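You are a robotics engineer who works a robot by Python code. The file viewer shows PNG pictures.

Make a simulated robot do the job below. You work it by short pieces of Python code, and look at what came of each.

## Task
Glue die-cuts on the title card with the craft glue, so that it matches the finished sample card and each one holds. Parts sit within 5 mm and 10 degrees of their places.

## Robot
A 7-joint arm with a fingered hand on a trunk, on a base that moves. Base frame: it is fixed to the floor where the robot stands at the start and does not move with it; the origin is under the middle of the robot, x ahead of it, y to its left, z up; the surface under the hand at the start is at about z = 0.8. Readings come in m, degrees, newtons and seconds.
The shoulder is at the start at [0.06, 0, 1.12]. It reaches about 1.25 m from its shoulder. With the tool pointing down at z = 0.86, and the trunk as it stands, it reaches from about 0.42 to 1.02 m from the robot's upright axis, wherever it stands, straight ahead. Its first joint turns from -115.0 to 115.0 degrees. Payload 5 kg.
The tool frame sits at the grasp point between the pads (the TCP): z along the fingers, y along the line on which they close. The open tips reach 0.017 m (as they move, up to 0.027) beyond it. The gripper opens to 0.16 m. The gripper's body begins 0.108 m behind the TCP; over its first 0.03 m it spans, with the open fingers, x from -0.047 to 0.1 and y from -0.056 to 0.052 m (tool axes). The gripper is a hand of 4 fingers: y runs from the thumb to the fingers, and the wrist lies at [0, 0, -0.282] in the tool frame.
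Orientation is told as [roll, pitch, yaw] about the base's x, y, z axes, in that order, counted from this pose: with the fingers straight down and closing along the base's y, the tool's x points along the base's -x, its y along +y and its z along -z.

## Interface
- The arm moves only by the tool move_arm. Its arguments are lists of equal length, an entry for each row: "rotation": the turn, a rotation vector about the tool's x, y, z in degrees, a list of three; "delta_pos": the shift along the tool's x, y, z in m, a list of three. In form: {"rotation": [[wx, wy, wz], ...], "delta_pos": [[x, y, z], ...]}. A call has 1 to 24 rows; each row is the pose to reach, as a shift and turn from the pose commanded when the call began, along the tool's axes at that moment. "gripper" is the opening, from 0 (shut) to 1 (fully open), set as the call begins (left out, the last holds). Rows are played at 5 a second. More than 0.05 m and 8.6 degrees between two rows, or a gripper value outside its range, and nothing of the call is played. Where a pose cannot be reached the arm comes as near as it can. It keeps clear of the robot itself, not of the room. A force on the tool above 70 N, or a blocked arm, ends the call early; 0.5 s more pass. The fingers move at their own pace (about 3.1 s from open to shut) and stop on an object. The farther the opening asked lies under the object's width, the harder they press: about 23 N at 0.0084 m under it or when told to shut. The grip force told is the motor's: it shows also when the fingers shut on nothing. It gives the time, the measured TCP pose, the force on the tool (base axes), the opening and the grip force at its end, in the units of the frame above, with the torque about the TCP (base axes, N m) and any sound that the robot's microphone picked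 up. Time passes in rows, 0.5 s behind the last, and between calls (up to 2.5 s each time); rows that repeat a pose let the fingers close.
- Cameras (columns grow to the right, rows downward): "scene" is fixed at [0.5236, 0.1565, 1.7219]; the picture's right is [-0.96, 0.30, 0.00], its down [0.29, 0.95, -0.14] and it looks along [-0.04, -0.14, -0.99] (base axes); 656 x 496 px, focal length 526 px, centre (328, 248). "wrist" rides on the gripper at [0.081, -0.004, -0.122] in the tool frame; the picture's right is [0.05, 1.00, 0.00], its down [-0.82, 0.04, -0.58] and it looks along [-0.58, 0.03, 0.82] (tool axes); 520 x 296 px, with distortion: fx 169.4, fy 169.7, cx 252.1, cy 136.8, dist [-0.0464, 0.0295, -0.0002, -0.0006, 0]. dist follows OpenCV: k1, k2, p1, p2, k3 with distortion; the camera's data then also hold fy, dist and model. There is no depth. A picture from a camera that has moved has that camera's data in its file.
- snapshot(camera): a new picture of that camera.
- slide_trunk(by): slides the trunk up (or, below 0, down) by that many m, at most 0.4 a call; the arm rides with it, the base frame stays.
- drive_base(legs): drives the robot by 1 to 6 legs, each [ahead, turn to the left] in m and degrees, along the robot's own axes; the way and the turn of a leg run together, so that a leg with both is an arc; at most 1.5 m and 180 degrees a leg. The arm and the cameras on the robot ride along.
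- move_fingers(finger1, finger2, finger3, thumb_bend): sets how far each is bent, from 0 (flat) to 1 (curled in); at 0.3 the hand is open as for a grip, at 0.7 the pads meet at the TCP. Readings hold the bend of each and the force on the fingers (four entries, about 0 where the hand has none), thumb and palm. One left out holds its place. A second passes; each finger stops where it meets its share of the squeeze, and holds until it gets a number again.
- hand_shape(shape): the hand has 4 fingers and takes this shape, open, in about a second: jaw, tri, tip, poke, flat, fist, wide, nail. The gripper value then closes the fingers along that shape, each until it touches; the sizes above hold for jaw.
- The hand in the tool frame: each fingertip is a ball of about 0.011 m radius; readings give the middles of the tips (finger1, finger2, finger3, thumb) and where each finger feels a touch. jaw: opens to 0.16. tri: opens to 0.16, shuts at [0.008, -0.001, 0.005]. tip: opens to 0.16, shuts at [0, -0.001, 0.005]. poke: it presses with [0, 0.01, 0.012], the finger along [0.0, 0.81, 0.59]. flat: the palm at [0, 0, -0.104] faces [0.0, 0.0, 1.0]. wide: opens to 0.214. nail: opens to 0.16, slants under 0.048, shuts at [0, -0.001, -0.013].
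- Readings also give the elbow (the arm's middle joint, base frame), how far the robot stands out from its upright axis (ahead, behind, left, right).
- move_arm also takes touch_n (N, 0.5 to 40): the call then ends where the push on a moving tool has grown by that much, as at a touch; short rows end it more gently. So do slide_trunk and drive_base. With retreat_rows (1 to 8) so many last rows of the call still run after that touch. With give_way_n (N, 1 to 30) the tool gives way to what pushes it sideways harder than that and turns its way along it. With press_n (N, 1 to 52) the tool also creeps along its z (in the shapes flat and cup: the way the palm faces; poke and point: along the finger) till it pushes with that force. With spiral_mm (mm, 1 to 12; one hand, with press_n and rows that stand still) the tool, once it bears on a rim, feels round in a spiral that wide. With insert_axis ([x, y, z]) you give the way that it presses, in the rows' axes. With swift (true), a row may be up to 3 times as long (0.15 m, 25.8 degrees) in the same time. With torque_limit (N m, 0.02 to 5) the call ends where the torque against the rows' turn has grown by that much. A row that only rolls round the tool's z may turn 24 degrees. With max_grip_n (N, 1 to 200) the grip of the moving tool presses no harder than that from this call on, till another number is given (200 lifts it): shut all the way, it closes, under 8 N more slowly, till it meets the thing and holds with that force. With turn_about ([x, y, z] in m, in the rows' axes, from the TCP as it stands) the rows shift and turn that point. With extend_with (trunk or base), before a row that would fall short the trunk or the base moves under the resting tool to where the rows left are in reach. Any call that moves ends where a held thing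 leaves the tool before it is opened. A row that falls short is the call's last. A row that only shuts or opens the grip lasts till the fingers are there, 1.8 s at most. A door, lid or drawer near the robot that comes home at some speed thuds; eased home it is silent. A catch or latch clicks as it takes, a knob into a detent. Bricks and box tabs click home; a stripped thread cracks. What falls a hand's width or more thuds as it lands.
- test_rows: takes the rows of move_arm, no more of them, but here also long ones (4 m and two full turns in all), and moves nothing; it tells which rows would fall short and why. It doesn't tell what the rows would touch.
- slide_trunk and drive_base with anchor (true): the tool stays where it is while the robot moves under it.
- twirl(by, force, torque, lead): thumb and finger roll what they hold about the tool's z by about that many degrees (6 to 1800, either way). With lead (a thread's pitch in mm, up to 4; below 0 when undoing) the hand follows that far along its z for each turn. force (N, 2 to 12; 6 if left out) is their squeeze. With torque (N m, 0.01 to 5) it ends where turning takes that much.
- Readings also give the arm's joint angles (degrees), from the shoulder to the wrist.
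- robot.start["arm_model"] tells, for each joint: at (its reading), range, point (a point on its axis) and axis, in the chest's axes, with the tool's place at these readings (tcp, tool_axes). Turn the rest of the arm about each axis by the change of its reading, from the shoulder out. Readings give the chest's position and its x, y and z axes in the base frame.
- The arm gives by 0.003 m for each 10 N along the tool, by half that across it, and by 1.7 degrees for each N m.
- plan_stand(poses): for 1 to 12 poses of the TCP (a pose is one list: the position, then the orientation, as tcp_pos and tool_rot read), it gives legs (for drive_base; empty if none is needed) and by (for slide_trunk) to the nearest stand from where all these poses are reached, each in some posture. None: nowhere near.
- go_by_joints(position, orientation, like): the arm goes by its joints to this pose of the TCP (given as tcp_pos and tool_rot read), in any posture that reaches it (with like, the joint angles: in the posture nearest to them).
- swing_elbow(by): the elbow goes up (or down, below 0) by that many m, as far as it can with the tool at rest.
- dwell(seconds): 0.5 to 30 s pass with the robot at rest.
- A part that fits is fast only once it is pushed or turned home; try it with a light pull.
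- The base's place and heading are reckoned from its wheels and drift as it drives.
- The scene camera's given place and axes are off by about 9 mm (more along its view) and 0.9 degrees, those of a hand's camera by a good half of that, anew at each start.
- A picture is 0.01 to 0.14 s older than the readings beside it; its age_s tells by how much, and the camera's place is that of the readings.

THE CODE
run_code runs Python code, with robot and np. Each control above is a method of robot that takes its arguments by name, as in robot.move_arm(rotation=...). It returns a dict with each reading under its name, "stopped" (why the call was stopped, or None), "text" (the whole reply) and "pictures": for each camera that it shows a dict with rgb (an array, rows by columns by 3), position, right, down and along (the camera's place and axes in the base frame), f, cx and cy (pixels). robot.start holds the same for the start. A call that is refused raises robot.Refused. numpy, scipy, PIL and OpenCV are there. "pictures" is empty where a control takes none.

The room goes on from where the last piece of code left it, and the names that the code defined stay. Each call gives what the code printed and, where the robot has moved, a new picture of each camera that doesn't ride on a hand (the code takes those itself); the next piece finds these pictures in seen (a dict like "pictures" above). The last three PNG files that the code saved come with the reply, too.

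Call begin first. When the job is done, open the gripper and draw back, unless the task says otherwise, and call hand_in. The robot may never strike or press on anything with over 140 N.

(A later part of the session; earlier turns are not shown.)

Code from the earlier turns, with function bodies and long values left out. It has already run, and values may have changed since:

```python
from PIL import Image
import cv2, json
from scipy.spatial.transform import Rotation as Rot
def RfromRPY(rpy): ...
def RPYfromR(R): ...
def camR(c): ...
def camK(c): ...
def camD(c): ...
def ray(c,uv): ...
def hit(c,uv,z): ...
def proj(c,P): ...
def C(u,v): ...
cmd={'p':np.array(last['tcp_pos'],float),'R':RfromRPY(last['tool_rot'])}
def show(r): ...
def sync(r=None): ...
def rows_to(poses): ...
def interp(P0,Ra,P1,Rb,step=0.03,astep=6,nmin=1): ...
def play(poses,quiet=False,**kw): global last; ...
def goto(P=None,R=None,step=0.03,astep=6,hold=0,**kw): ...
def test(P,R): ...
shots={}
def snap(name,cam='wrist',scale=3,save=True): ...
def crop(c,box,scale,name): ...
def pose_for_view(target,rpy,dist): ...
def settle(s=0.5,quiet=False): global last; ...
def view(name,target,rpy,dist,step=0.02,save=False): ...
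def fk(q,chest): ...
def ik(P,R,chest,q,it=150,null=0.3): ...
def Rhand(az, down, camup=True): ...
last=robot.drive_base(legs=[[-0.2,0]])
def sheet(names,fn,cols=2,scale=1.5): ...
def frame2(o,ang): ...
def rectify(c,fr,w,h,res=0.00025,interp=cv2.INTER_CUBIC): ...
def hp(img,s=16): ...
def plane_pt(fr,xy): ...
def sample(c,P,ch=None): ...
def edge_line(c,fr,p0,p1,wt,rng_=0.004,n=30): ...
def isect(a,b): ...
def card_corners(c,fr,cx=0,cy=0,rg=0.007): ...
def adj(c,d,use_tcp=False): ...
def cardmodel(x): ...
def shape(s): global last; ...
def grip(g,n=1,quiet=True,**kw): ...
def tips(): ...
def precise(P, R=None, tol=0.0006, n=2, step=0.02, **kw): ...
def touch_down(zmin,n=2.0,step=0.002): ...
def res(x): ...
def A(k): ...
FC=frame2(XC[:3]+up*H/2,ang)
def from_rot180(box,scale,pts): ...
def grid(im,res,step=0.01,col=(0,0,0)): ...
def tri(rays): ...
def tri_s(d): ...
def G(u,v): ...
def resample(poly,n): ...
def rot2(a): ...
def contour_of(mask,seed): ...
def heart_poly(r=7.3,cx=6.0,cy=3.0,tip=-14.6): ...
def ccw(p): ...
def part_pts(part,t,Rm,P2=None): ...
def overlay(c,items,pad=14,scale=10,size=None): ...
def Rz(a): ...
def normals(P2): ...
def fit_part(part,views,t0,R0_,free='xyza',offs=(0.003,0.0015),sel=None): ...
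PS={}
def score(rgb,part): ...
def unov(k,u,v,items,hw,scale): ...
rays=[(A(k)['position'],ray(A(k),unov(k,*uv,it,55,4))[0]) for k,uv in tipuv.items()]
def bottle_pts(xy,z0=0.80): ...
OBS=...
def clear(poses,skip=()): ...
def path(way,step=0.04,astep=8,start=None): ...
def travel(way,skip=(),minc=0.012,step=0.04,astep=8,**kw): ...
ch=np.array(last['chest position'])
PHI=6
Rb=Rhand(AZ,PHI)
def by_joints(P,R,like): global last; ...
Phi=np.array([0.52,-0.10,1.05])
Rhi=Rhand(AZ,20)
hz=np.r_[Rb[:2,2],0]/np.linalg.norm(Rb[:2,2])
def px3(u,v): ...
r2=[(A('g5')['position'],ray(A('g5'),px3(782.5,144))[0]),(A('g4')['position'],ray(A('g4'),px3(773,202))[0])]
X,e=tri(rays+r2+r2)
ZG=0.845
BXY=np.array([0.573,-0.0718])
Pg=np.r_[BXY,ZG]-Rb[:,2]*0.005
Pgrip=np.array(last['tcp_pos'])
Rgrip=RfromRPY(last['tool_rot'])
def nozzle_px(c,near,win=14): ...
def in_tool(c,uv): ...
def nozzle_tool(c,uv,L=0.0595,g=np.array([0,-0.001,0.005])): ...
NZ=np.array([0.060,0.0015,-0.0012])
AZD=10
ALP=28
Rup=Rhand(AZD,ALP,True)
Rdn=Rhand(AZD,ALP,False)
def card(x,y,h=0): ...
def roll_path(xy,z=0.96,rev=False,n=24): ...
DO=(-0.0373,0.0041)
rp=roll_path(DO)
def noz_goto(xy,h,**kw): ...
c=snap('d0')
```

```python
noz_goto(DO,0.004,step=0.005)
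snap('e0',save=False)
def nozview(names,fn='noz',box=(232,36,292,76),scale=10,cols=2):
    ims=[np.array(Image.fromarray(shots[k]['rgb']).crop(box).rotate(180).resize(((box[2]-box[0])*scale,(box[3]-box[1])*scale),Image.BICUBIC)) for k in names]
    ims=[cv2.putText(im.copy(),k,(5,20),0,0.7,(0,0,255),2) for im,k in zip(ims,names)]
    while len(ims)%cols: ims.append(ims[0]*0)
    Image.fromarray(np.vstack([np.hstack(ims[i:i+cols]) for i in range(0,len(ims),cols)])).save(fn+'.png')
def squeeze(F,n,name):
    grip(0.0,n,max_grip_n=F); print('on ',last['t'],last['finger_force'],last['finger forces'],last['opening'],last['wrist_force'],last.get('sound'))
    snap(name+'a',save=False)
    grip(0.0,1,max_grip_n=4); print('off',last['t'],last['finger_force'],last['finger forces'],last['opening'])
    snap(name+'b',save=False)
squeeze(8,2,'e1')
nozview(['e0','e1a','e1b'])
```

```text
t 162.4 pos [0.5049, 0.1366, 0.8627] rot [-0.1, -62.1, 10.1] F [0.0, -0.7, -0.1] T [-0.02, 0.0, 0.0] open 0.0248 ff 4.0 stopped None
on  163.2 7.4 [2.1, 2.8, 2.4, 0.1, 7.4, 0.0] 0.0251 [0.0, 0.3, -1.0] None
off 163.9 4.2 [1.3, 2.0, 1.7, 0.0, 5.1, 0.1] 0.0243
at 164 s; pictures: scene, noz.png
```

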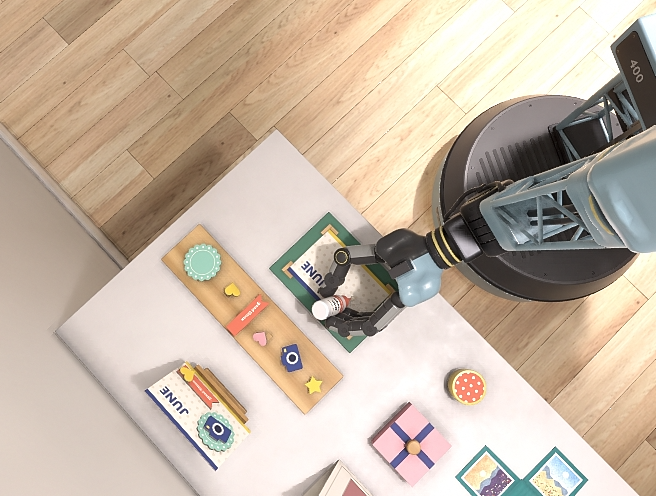

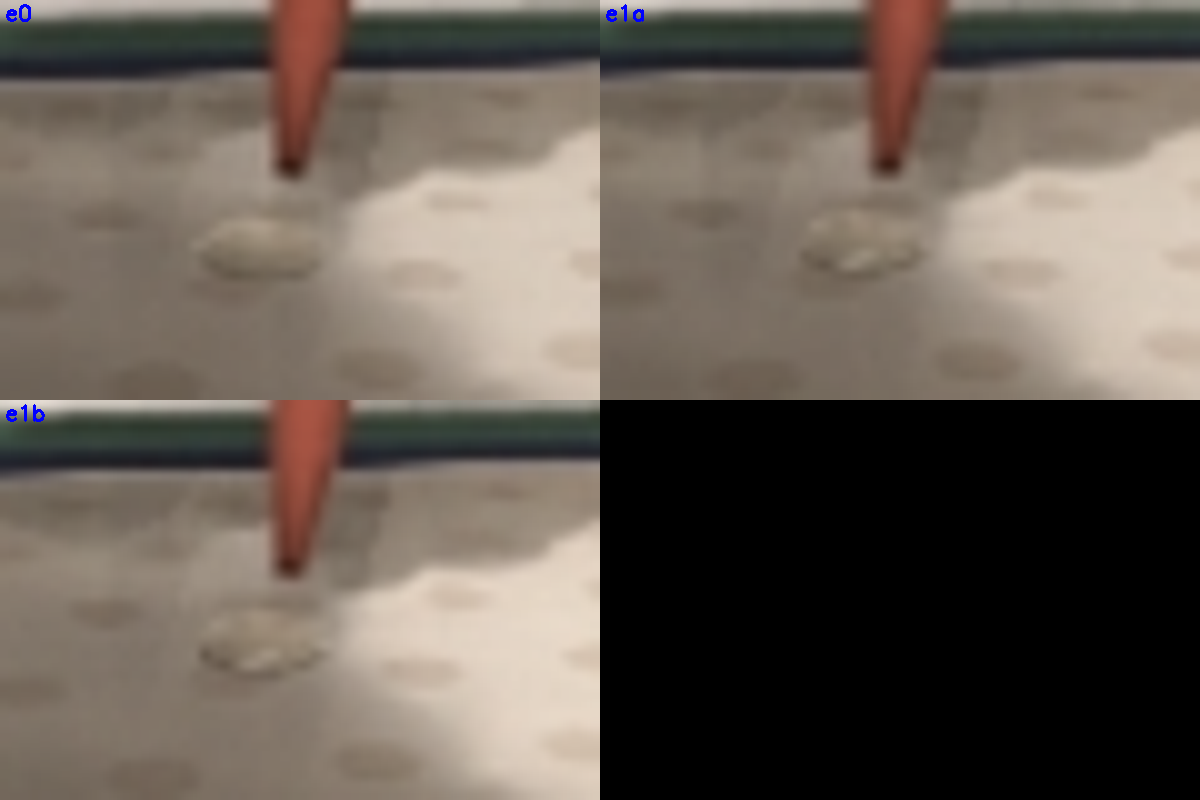

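```python
def zoomat(k,P,hw=(30,18),scale=10,gain=True):
    c=A(k); u,v=proj(c,P)[0]
    M=np.array([[-scale,0,hw[0]*scale+u*scale],[0,-scale,hw[1]*scale+v*scale]],float)
    im=cv2.warpAffine(c['rgb'],M,(2*hw[0]*scale,2*hw[1]*scale),flags=cv2.INTER_CUBIC)
    cv2.drawMarker(im,(hw[0]*scale,hw[1]*scale),(0,0,255),cv2.MARKER_CROSS,6,1)
    return cv2.putText(im,k,(5,20),0,0.7,(0,0,255),2)
snap('e1c',save=False)
ims=[zoomat(k,card(*DO)) for k in ['d0','e0','e1b','e1c']]
Image.fromarray(np.vstack([np.hstack(ims[:2]),np.hstack(ims[2:])])).save('noz.png')
Image.fromarray(shots['e1c']['rgb']).rotate(180).resize((1560,888),Image.LANCZOS).save('full.png')
print(last['text'])
```

```text
t: 163.9
tcp_pos: [0.5049, 0.1366, 0.8625]
tool_rot: [-0.1, -62.1, 10.1]
wrist_force: [-0.6, 0.2, -0.5]
mean force: [0.1, 0.01, -0.48]
torque: [0.02, 0.01, -0.01]
opening: 0.0243
finger_force: 4.2
shape: jaw
bend: [0.65, 0.64, 0.64, 0.63]
finger forces: [1.3, 2.0, 1.7, 0.0, 5.1, 0.1]
fingertips: [[0.0303, 0.0199, 0.0069], [0.0002, 0.0228, 0.0064], [-0.0303, 0.0218, 0.0066], [0.0, -0.0259, 0.0045]]
touch: [[0.0305, 0.0106, 0.0051], [0.0003, 0.0138, 0.0063], [-0.0303, 0.012, 0.0057], [0.0002, -0.016, 0.005]]
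joint angles: [-23.5, 43.4, -10.5, 138.7, 1.8, -63.3, -81.9]
elbow: [0.216, 0.14, 1.4514]
joints allow a turn about the tool's z of: [310.0, -180.0]
trunk travel left (down, up): [-0.474, 0.516]
robot x, y, heading: [-0.1884, -0.0007, -0.2]
stands out: [0.73, 0.31, 0.35, 0.35]
chest position: [-0.1909, -0.0007, 1.1189]
chest axes: [[1.0, -0.0031, -0.0001], [0.0031, 1.0, -0.0002], [0.0001, 0.0002, 1.0]]
at 164 s; pictures: noz.png, full.png
```

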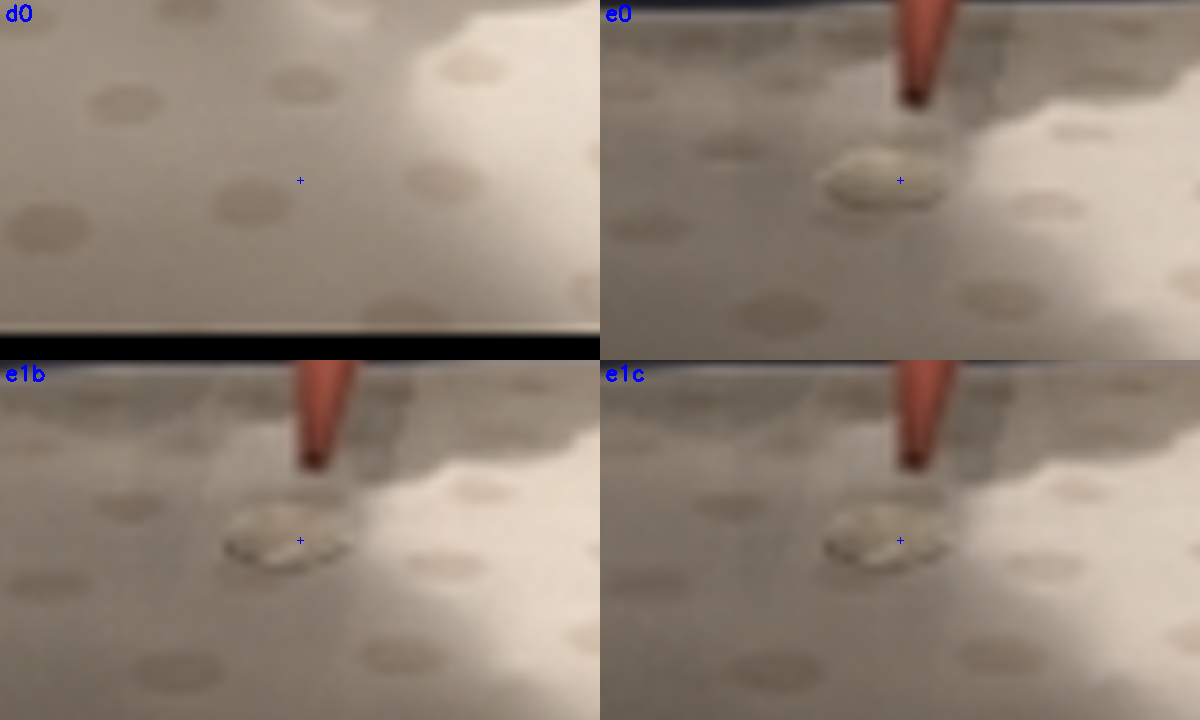

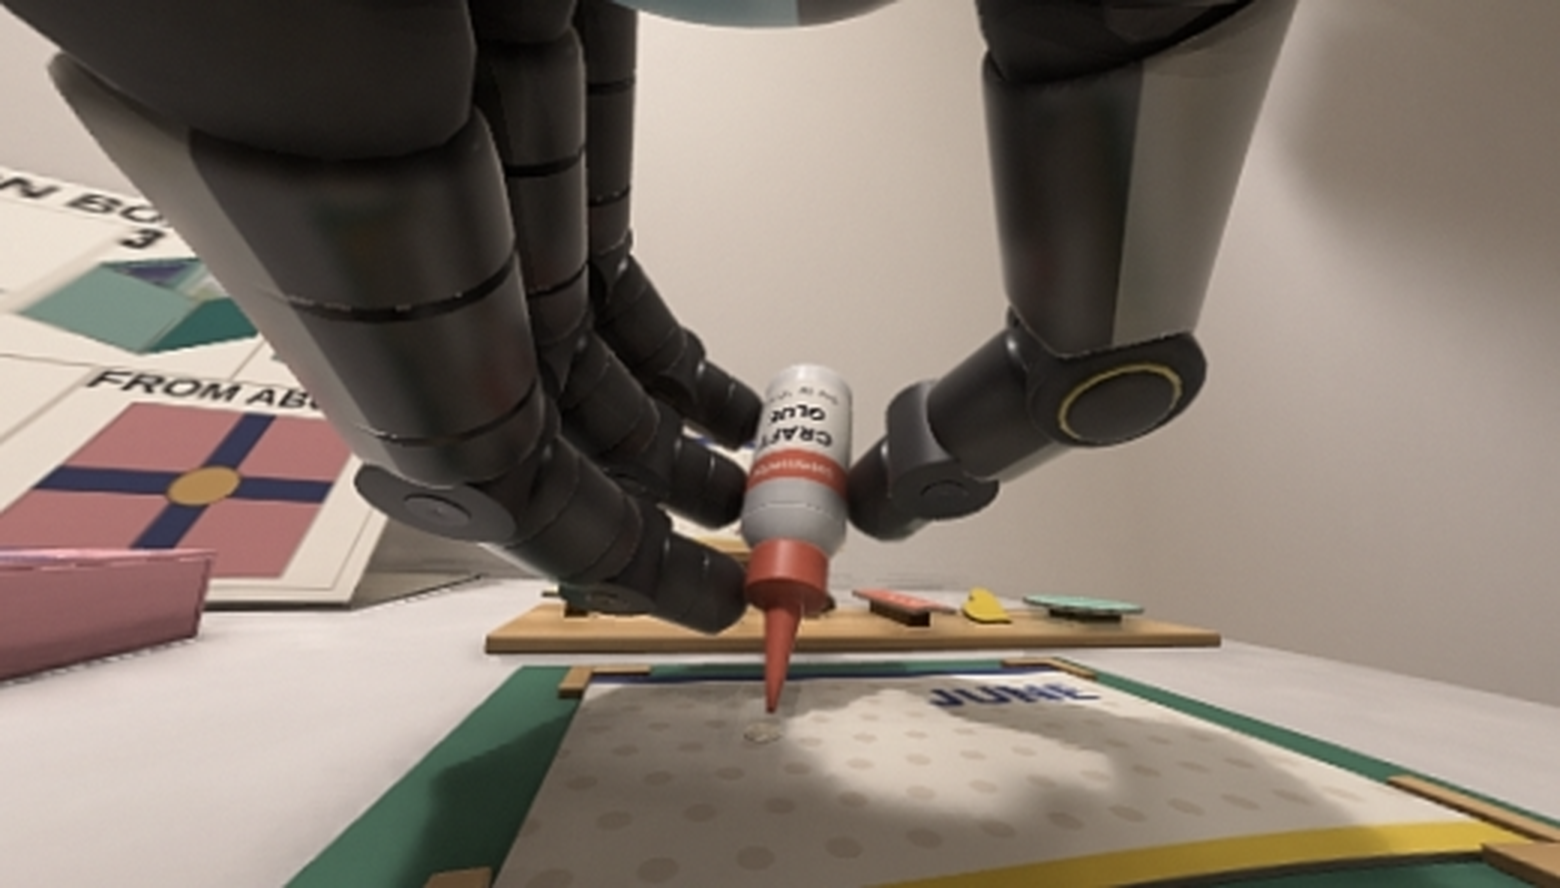

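```python
def noz_move(xy,h,step=0.02,**kw):
    return goto(card(*xy,h)-Rdn@NZ,Rdn,step=step,quiet=True,**kw)
sync()
noz_move((DO[0]+0.013,DO[1]),0.004); print(last['t'],last['finger_force'],last['finger forces']); snap('f0',save=False)
for i in range(1,4):
    settle(0.7,quiet=True); print(last['t'],last['finger_force'],last['finger forces']); snap('f%d'%i,save=False)
ims=[zoomat(k,card(DO[0]+0.006,DO[1])) for k in ['f0','f1','f2','f3']]
Image.fromarray(np.vstack([np.hstack(ims[:2]),np.hstack(ims[2:])])).save('noz.png')
```

```text
164.6 3.7 [1.2, 1.7, 1.5, 0.0, 4.4, 0.0]
165.3 4.0 [1.1, 1.9, 1.2, 0.0, 4.4, 0.0]
166.0 4.3 [1.0, 1.8, 1.2, 0.1, 4.3, 0.0]
166.7 3.9 [1.2, 1.9, 1.3, 0.0, 4.2, 0.0]
at 167 s; pictures: scene, noz.png
```

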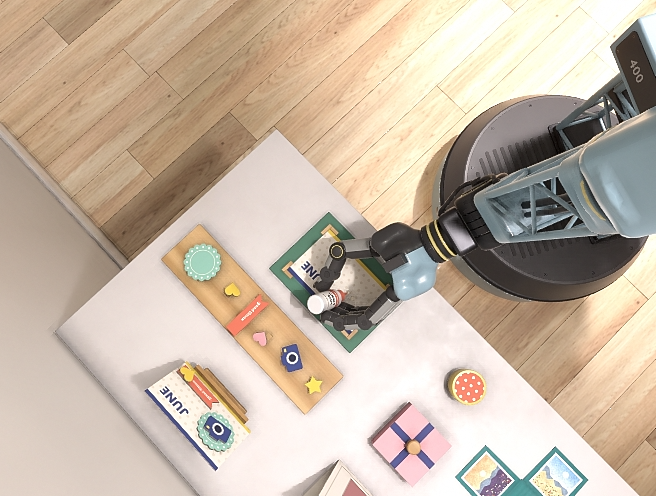

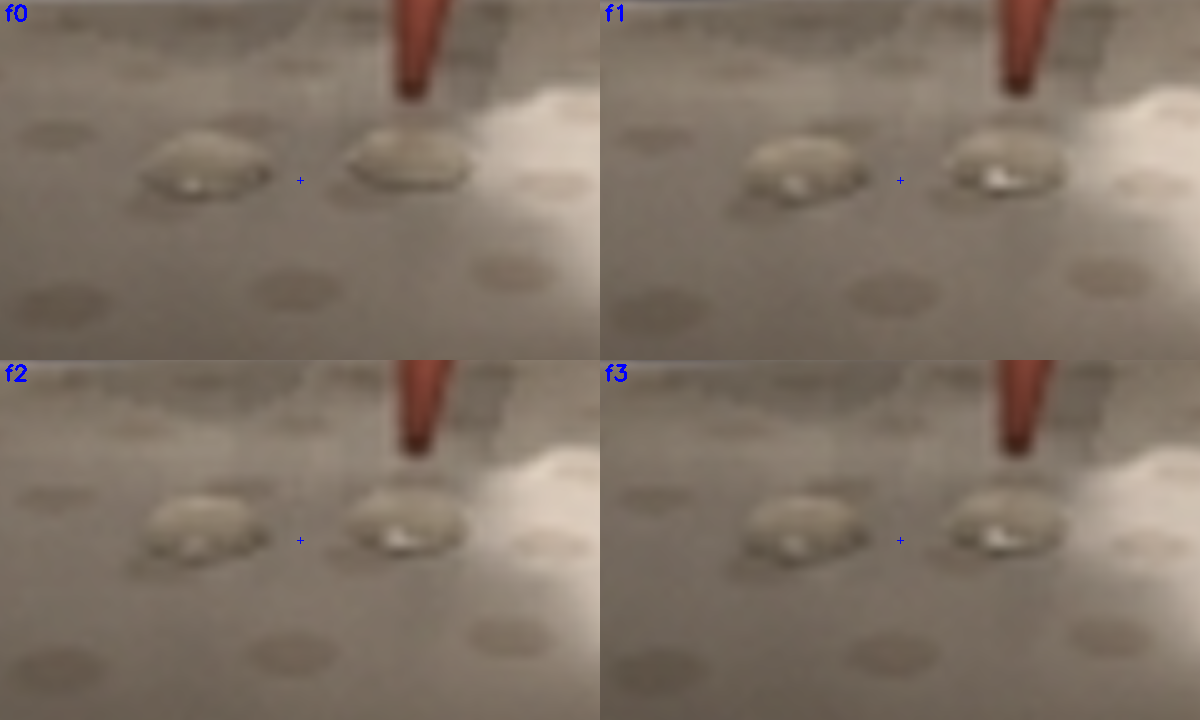

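```python
noz_move((DO[0]+0.013,DO[1]),0.025); snap('f4',save=False)
noz_move((DO[0]-0.001,DO[1]-0.014),0.025); snap('f5',save=False)
settle(1.5,quiet=True); print(last['t'],last['tcp_pos']); snap('f6',save=False)
ims=[zoomat(k,card(DO[0]+0.003,DO[1]-0.003),hw=(40,22),scale=8) for k in ['f3','f4','f5','f6']]
Image.fromarray(np.vstack([np.hstack(ims[:2]),np.hstack(ims[2:])])).save('noz.png')
```

```text
169.6 [0.4898, 0.1307, 0.8843]
at 170 s; pictures: scene, noz.png
```

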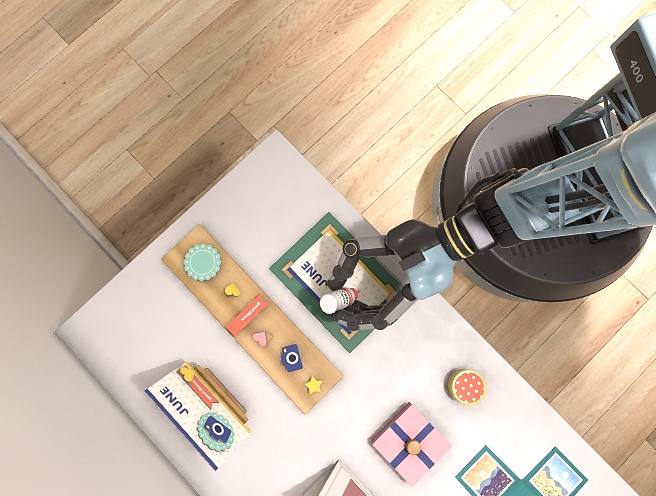

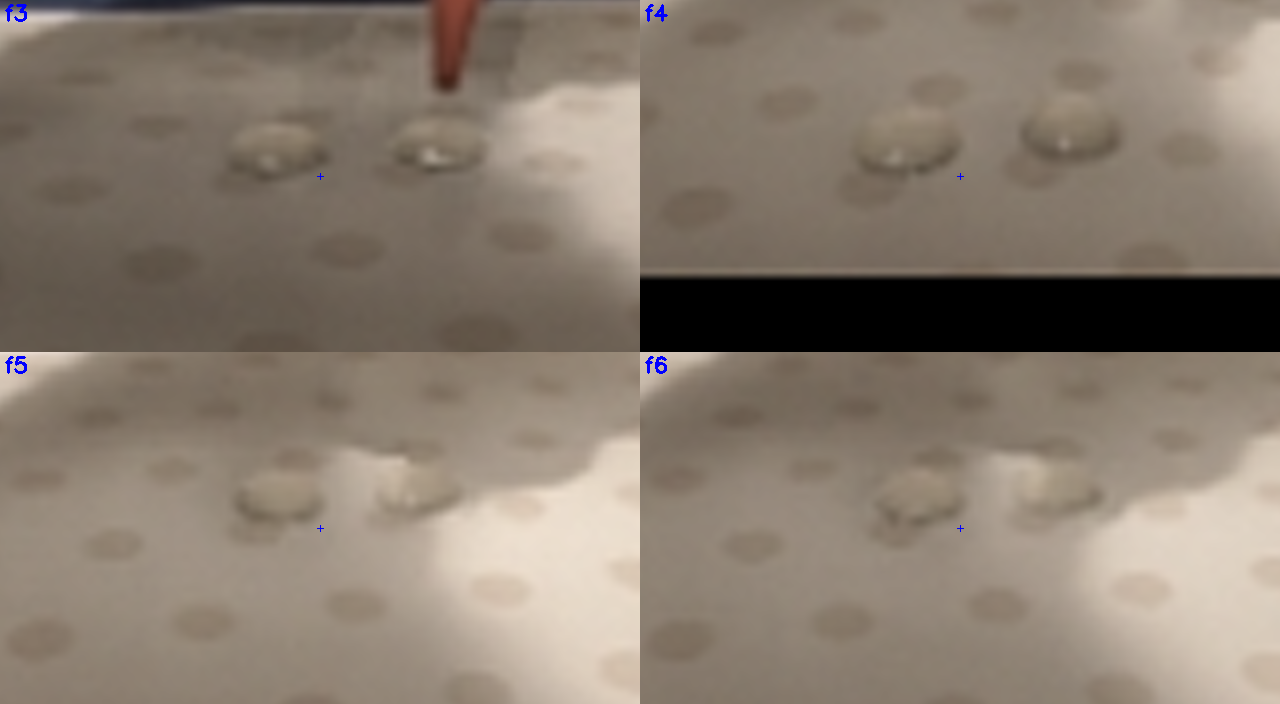

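```python
def dab(xy,h0=0.0,hi=0.025):
    sync(); noz_move(xy,h0+hi,step=0.03)
    sync(); noz_move(xy,h0+0.004,step=0.011)
    n=np.array(last['tcp_pos'])+RfromRPY(last['tool_rot'])@NZ-FC[0]
    print('dab',last['t'],np.round([n@FC[1]*1000,n@FC[2]*1000,n[2]*1000],1),last['wrist_force'])
    c=snap('dab',save=False)
    noz_move(xy,h0+hi,step=0.025)
    return zoomat('dab',card(*xy,h0),hw=(40,22),scale=8)
ims=[dab((DO[0]+dx,DO[1]+dy)) for dx,dy in [(0.0,0.014),(-0.014,0.0),(0.0,-0.014)]]
snap('f7',save=False); ims.append(zoomat('f7',card(*DO),hw=(40,22),scale=8))
Image.fromarray(np.vstack([np.hstack(ims[:2]),np.hstack(ims[2:])])).save('noz.png')
Image.fromarray(grid(rectify(A('f7'),(FC[0]+[0,0,0.001],)+FC[1:],0.18,0.12,res=0.0002)[0],0.0002)).save('rect.png')
```

```text
dab 171.1 [-38.4  18.6   4.8] [0.1, -0.4, -1.2]
dab 173.6 [-49.2   4.6   2.8] [0.0, 0.7, -0.6]
dab 175.7 [-34.7  -9.    6.1] [0.2, 0.0, 0.2]
at 176 s; pictures: scene, noz.png, rect.png
```

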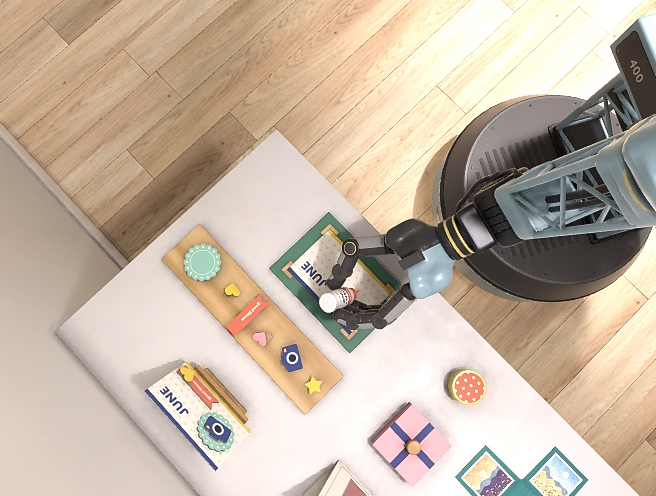

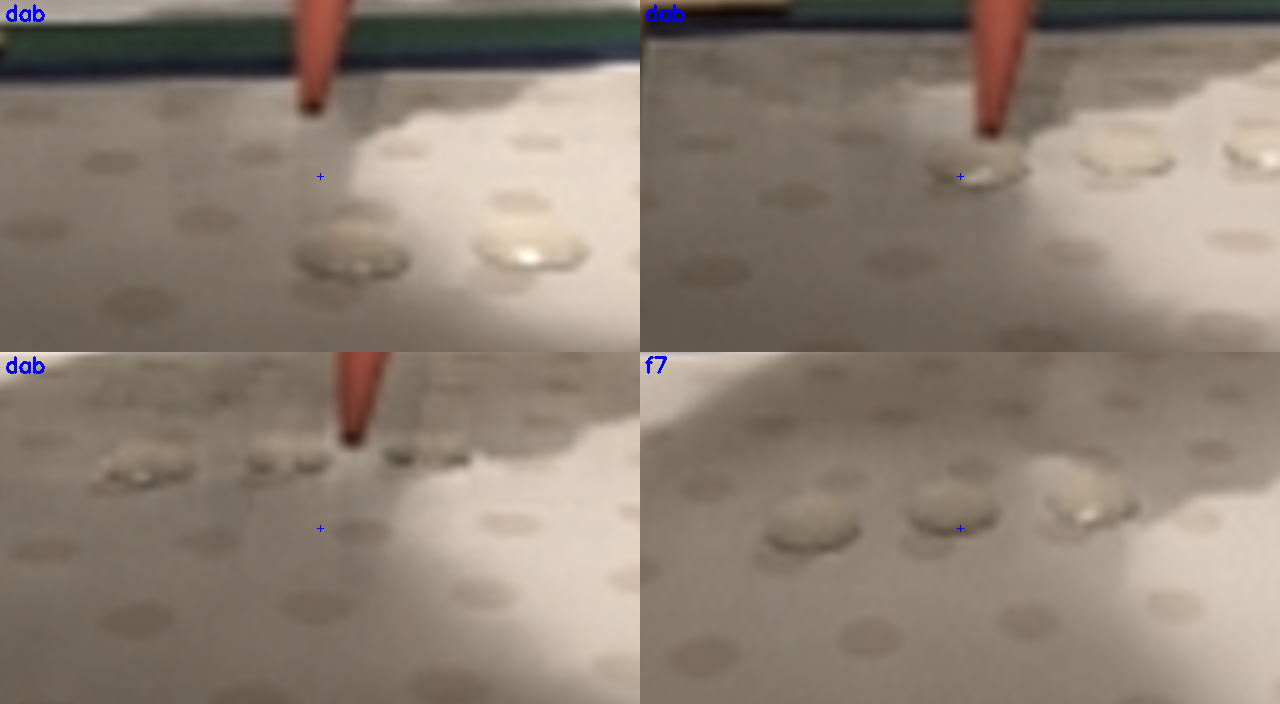

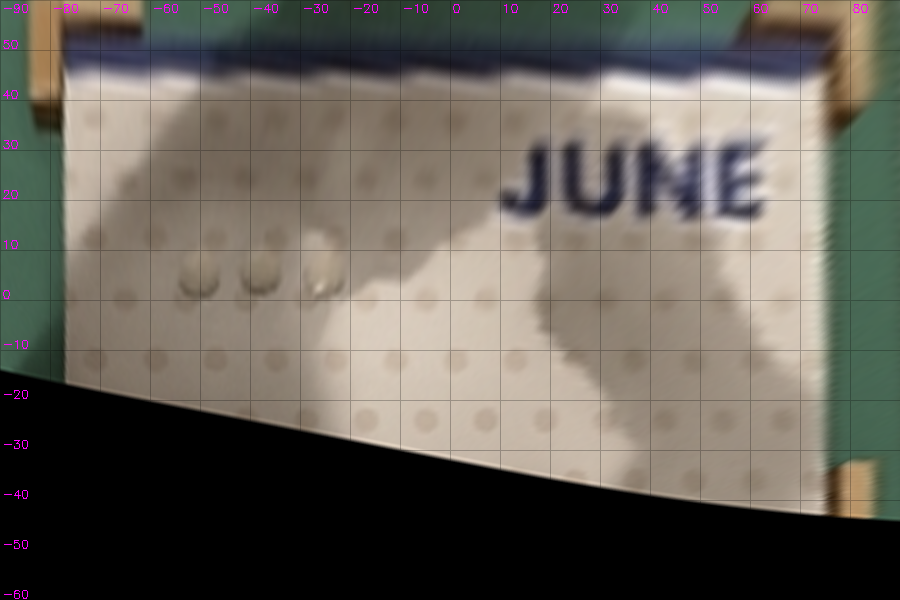

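```python
def nozpos():
    n=np.array(last['tcp_pos'])+RfromRPY(last['tool_rot'])@NZ-FC[0]
    return np.array([n@FC[1],n@FC[2],n[2]])
def dab(xy,h0=0.0,hi=0.016):
    noz_move(xy,h0+hi,step=0.02)
    sync(); noz_move(xy,h0+0.0022,step=0.007)
    if nozpos()[2]-h0>0.0032:
        sync(); goto(cmd['p']-[0,0,nozpos()[2]-h0-0.002],quiet=True)
    print('dab',last['t'],(nozpos()*1000).round(1),last['wrist_force'])
    c=snap('dab',save=False)
    goto(cmd['p']+[0,0,hi-0.002],step=0.02,quiet=True)
    return zoomat('dab',card(*xy,h0),hw=(40,22),scale=8)
ims=[dab((DO[0]+dx,DO[1]+dy)) for dx,dy in [(0.0,-0.014),(0.0,0.014)]]
snap('f7',save=False); ims.append(zoomat('f7',card(*DO),hw=(40,22),scale=8)); ims.append(ims[0]*0)
Image.fromarray(np.vstack([np.hstack(ims[:2]),np.hstack(ims[2:])])).save('noz.png')
Image.fromarray(grid(rectify(A('f7'),(FC[0]+[0,0,0.001],)+FC[1:],0.18,0.12,res=0.0002)[0],0.0002)).save('rect.png')
```

```text
dab 177.9 [-38.3 -11.2   2.7] [1.1, 1.0, -0.4]
dab 180.4 [-39.7  17.8   1.5] [-0.1, -0.4, 0.0]
at 181 s; pictures: scene, noz.png, rect.png
```

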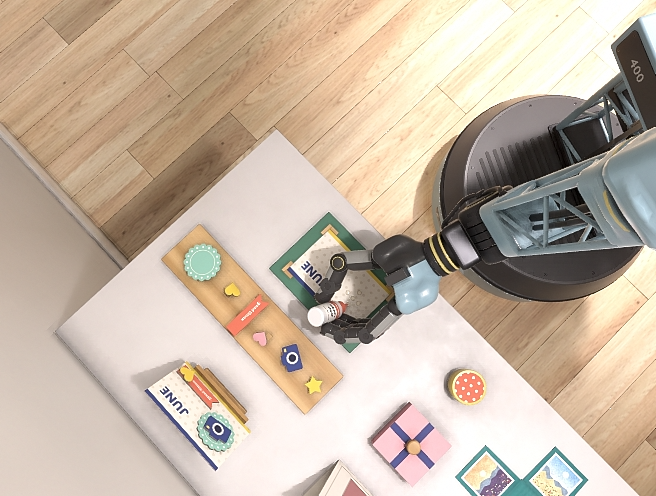

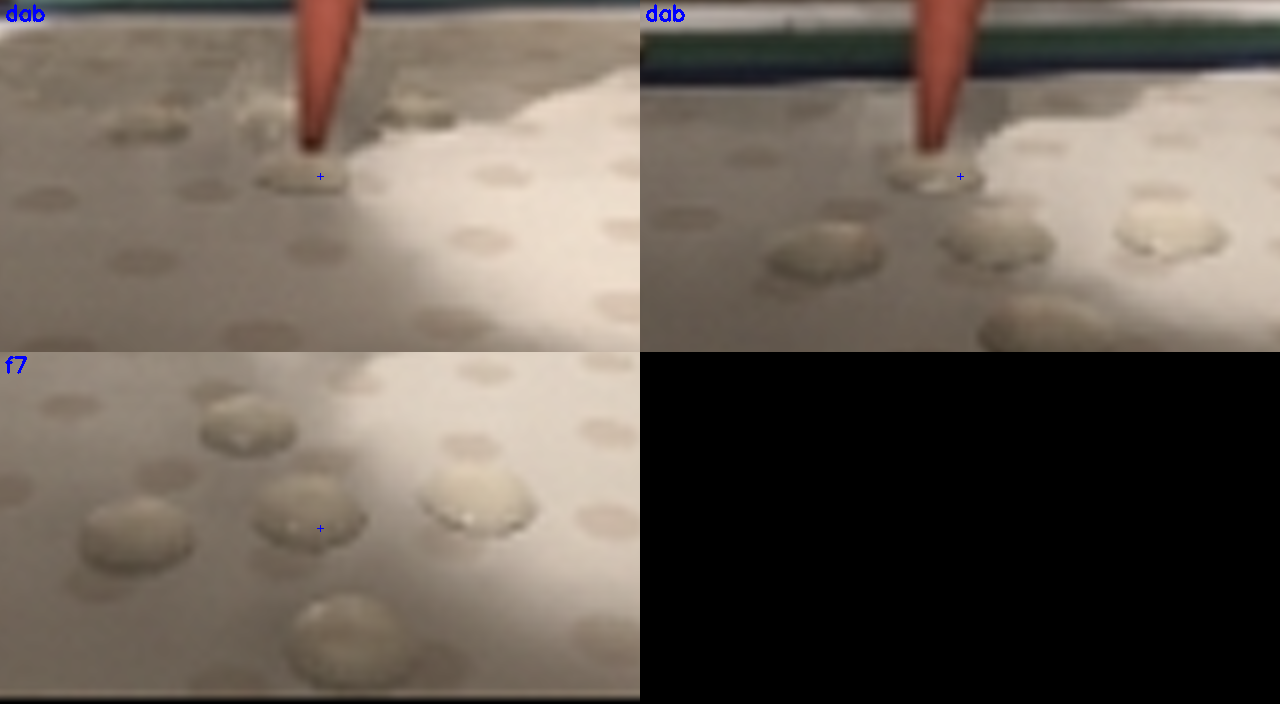

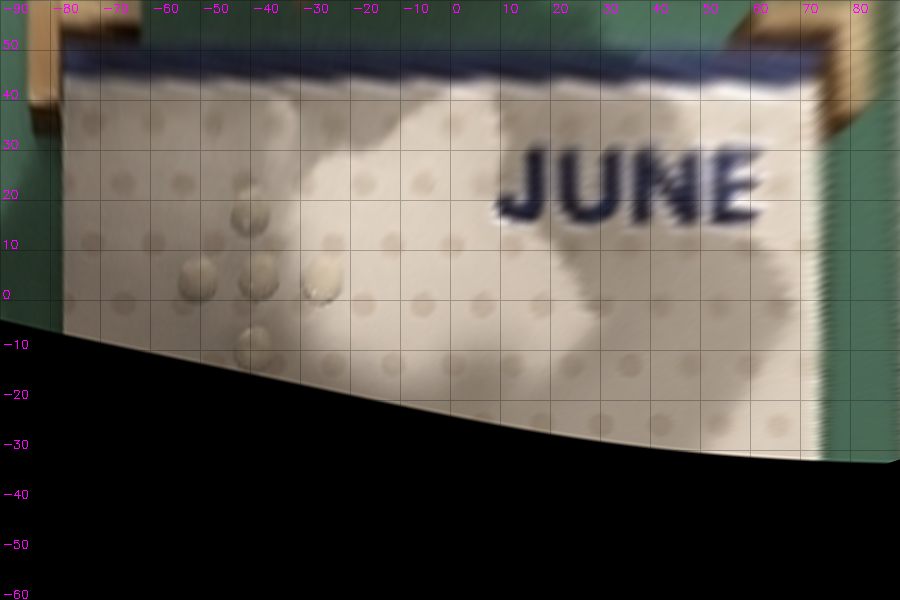

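```python
def put_bottle_back(xy):
    rp=roll_path(xy,rev=True)
    play(path([rp[0]],step=0.04)+rp[1:],quiet=True)
    play(path([(Pgrip+[0,0,0.09],Rb),(Pgrip+[0,0,0.012],Rb)],step=0.035,astep=7),quiet=True); show(last)
    if last['stopped']: raise RuntimeError('stop')
    sync(); goto(Pgrip+[0,0,0.004],Rb,quiet=True)
    r=goto(Pgrip-[0,0,0.003],Rb,step=0.002,touch_n=1.5,quiet=True); show(r); print(r['finger forces'],r.get('touch'))
    snap('gb0',save=False)
    grip(0.06/0.16,3)
    snap('gb1',save=False)
    goto(cmd['p']-hz*0.055+[0,0,0.015],step=0.02,quiet=True)
    snap('gb2',save=False)
put_bottle_back(DO)
print(last['t'])
sheet(['gb0','gb1','gb2'],'sheet')
```

```text
t 188.6 pos [0.6706, -0.0583, 1.0265] rot [61.1, 41.7, -75.1] F [0.3, -0.2, 0.1] T [0.03, 0.04, -0.01] open 0.0246 ff 4.1 stopped None
t 192.2 pos [0.5701, -0.074, 0.8449] rot [1.8, 84.3, -158.1] F [0.2, 0.5, 1.5] T [0.04, 0.03, 0.0] open 0.0251 ff 4.7 stopped stopped in row 4: the force on the tool changed by as much as was asked; the commanded pose now lies on the row's line, as far along as the tool got
[1.1, 1.6, 1.4, 0.1, 4.4, 0.1] [[0.0299, 0.01, 0.0048], [-0.0001, 0.0123, 0.0061], [-0.0298, 0.012, 0.0054], [-0.0003, -0.0166, 0.0042]]
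195.3
at 195 s; pictures: scene, sheet.png
```

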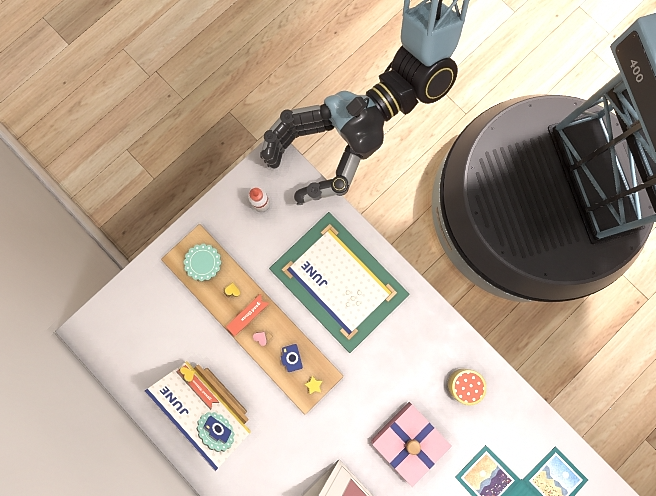

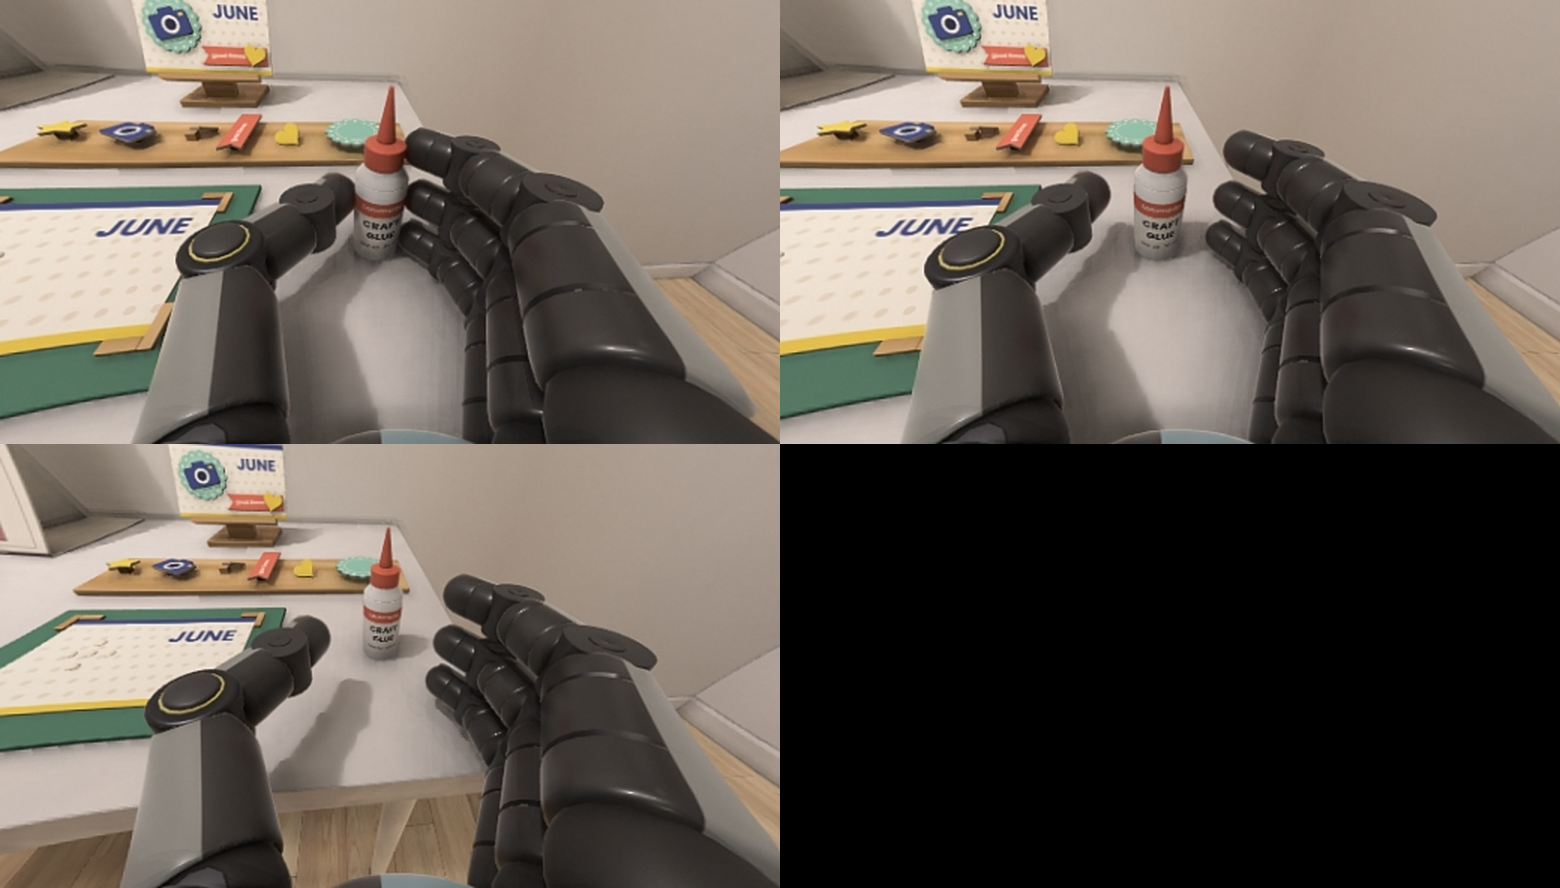

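```python
def play(poses,quiet=False,**kw):
    global last
    while poses:
        ch_,poses=poses[:24],poses[24:]
        r=robot.move_arm(**rows_to(ch_),**kw); last=r
        if r['stopped'] or 'press_n' in kw:
            sync(r)
            if r['stopped']: break
        else:
            cmd['p']=np.array(ch_[-1][0],float); cmd['R']=ch_[-1][1]
            e=np.linalg.norm(cmd['p']-r['tcp_pos']); er=np.degrees(Rot.from_matrix(cmd['R']@RfromRPY(r['tool_rot']).T).magnitude())
            if e>0.012 or er>4:
                print(r['text']); sync(r); raise RuntimeError('off aim by %.3f m %.1f deg'%(e,er))
    if not quiet: show(r)
    return r
sync(); print(last['joint angles'])
OBS['bottle'][:,:2]+=[0.002,0.001]
play(path([(cmd['p']+[0,0,0.09],Rb),(Phi,Rhi)],step=0.045),gripper=0.078/0.16); print(last['joint angles'])
Pdn=np.array([0.62,0.0,1.03]); Rdown=RfromRPY([0,0,45])
qdn,e,pts=ik(Pdn,Rdown,ch,[18,35,25,90,-20,60,-120]); print(qdn.round(),e)
qs=[np.array(last['joint angles'])*(1-s_)+qdn*s_ for s_ in np.linspace(0,1,12)]
ps=[fk(q,ch)[:2] for q in qs]; print(clear(ps),np.array([p_[0] for p_ in ps]).round(2).tolist())
if min(clear(ps).values())>0.04:
    by_joints(Pdn,Rdown,qdn)
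    shape('tip')
    YD=26.5+0.2+33.75
    td,Rd_=PS['doily']
    travel([([td[0],td[1],0.93],[0,0,YD]),([td[0],td[1],0.85],[0,0,YD])],gripper=0.076/0.16,minc=0.005)
    print(last['fingertips'],last['opening'])
    c=snap('dp0')
    t,Rm,q=fit_part('doily',[A('dp0')],td,Rd_,'xya'); print(t,np.degrees(np.arctan2(Rm[1,0],Rm[0,0])),q)
    Image.fromarray(overlay(A('dp0'),[part_pts('doily',t,Rm)],scale=8)).save('ov.png')
```

```text
[55.3, 64.8, 30.0, 129.8, -52.7, -67.4, 65.3]
t 196.7 pos [0.5203, -0.1013, 1.0506] rot [-0.2, 69.9, -160.5] F [1.2, 0.4, -0.8] T [0.02, 0.01, 0.01] open 0.0772 ff 0.0 stopped None
[74.2, 38.1, 57.8, 135.2, -41.9, -32.9, 79.4]
[  31.   46.   51.   83.  -37.   69. -110.] 3.491708878717576e-16
{'bottle': np.float64(0.026), 'sample': np.float64(0.156), 'gift': np.float64(0.266), 'round': np.float64(0.299)} [[0.52, -0.1, 1.05], [0.55, -0.09, 1.03], [0.57, -0.09, 1.02], [0.59, -0.08, 1.0], [0.6, -0.07, 0.99], [0.61, -0.07, 0.99], [0.62, -0.06, 0.98], [0.63, -0.05, 0.99], [0.63, -0.04, 0.99], [0.63, -0.03, 1.0], [0.63, -0.01, 1.01], [0.62, 0.0, 1.03]]
at 197 s; pictures: scene
```

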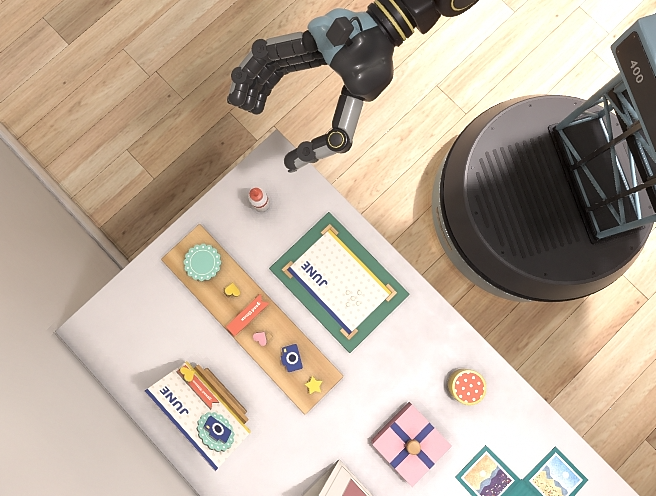

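```python
Pdn=np.array([0.60,0.02,1.10]); Rdown=RfromRPY([0,0,45])
qdn,e,pts=ik(Pdn,Rdown,ch,[18,30,25,90,-20,60,-120]); print(qdn.round(),e)
def to_down():
    qs=[np.array(last['joint angles'])*(1-s_)+qdn*s_ for s_ in np.linspace(0,1,12)]
    cl=clear([fk(q,ch)[:2] for q in qs]); print(cl)
    assert min(cl.values())>0.04
    by_joints(Pdn,Rdown,qdn)
to_down()
shape('tip')
YD=26.5+0.2+33.75
td,Rd_=PS['doily']
travel([([td[0],td[1],0.95],[0,0,YD]),([td[0],td[1],0.85],[0,0,YD])],gripper=0.076/0.16,minc=0.002)
print(last['fingertips'],last['opening'],last['joint angles'])
c=snap('dp0')
t,Rm,q=fit_part('doily',[A('dp0')],td,Rd_,'xya'); print(t,np.degrees(np.arctan2(Rm[1,0],Rm[0,0])),q)
Image.fromarray(overlay(A('dp0'),[part_pts('doily',t,Rm)],scale=8)).save('ov.png')
```

```text
[  30.   40.   52.   83.  -32.   73. -111.] 2.548365699433169e-16
{'bottle': np.float64(0.043), 'sample': np.float64(0.181), 'gift': np.float64(0.287), 'round': np.float64(0.313)}
t 203.2 pos [0.6006, 0.02, 1.1005] rot [0.1, 0.1, 44.8] F [-0.7, -0.3, -0.3] T [-0.01, 0.0, 0.01] open 0.0775 ff 0.0 stopped None
[29.9, 39.7, 51.0, 82.7, -31.4, 72.6, -111.0] [0.1809, -0.1443, 1.4842]
t 206.2 pos [0.7009, 0.0024, 0.8555] rot [-0.2, 0.1, 60.6] F [-1.0, -1.0, 0.4] T [0.01, -0.01, 0.0] open 0.0802 ff 0.1 stopped None
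[[0.0299, 0.1232, -0.0137], [-0.0003, 0.0461, 0.0055], [-0.0297, 0.1202, -0.0113], [-0.0005, -0.0571, 0.0044]] 0.0802 [22.0, 62.3, 42.8, 71.1, -43.1, 62.4, -126.0]
[0.6996 0.0012 0.818 ] -63.29341339652752 0.6511911388143242
at 206 s; pictures: scene, dp0.png, ov.png
```

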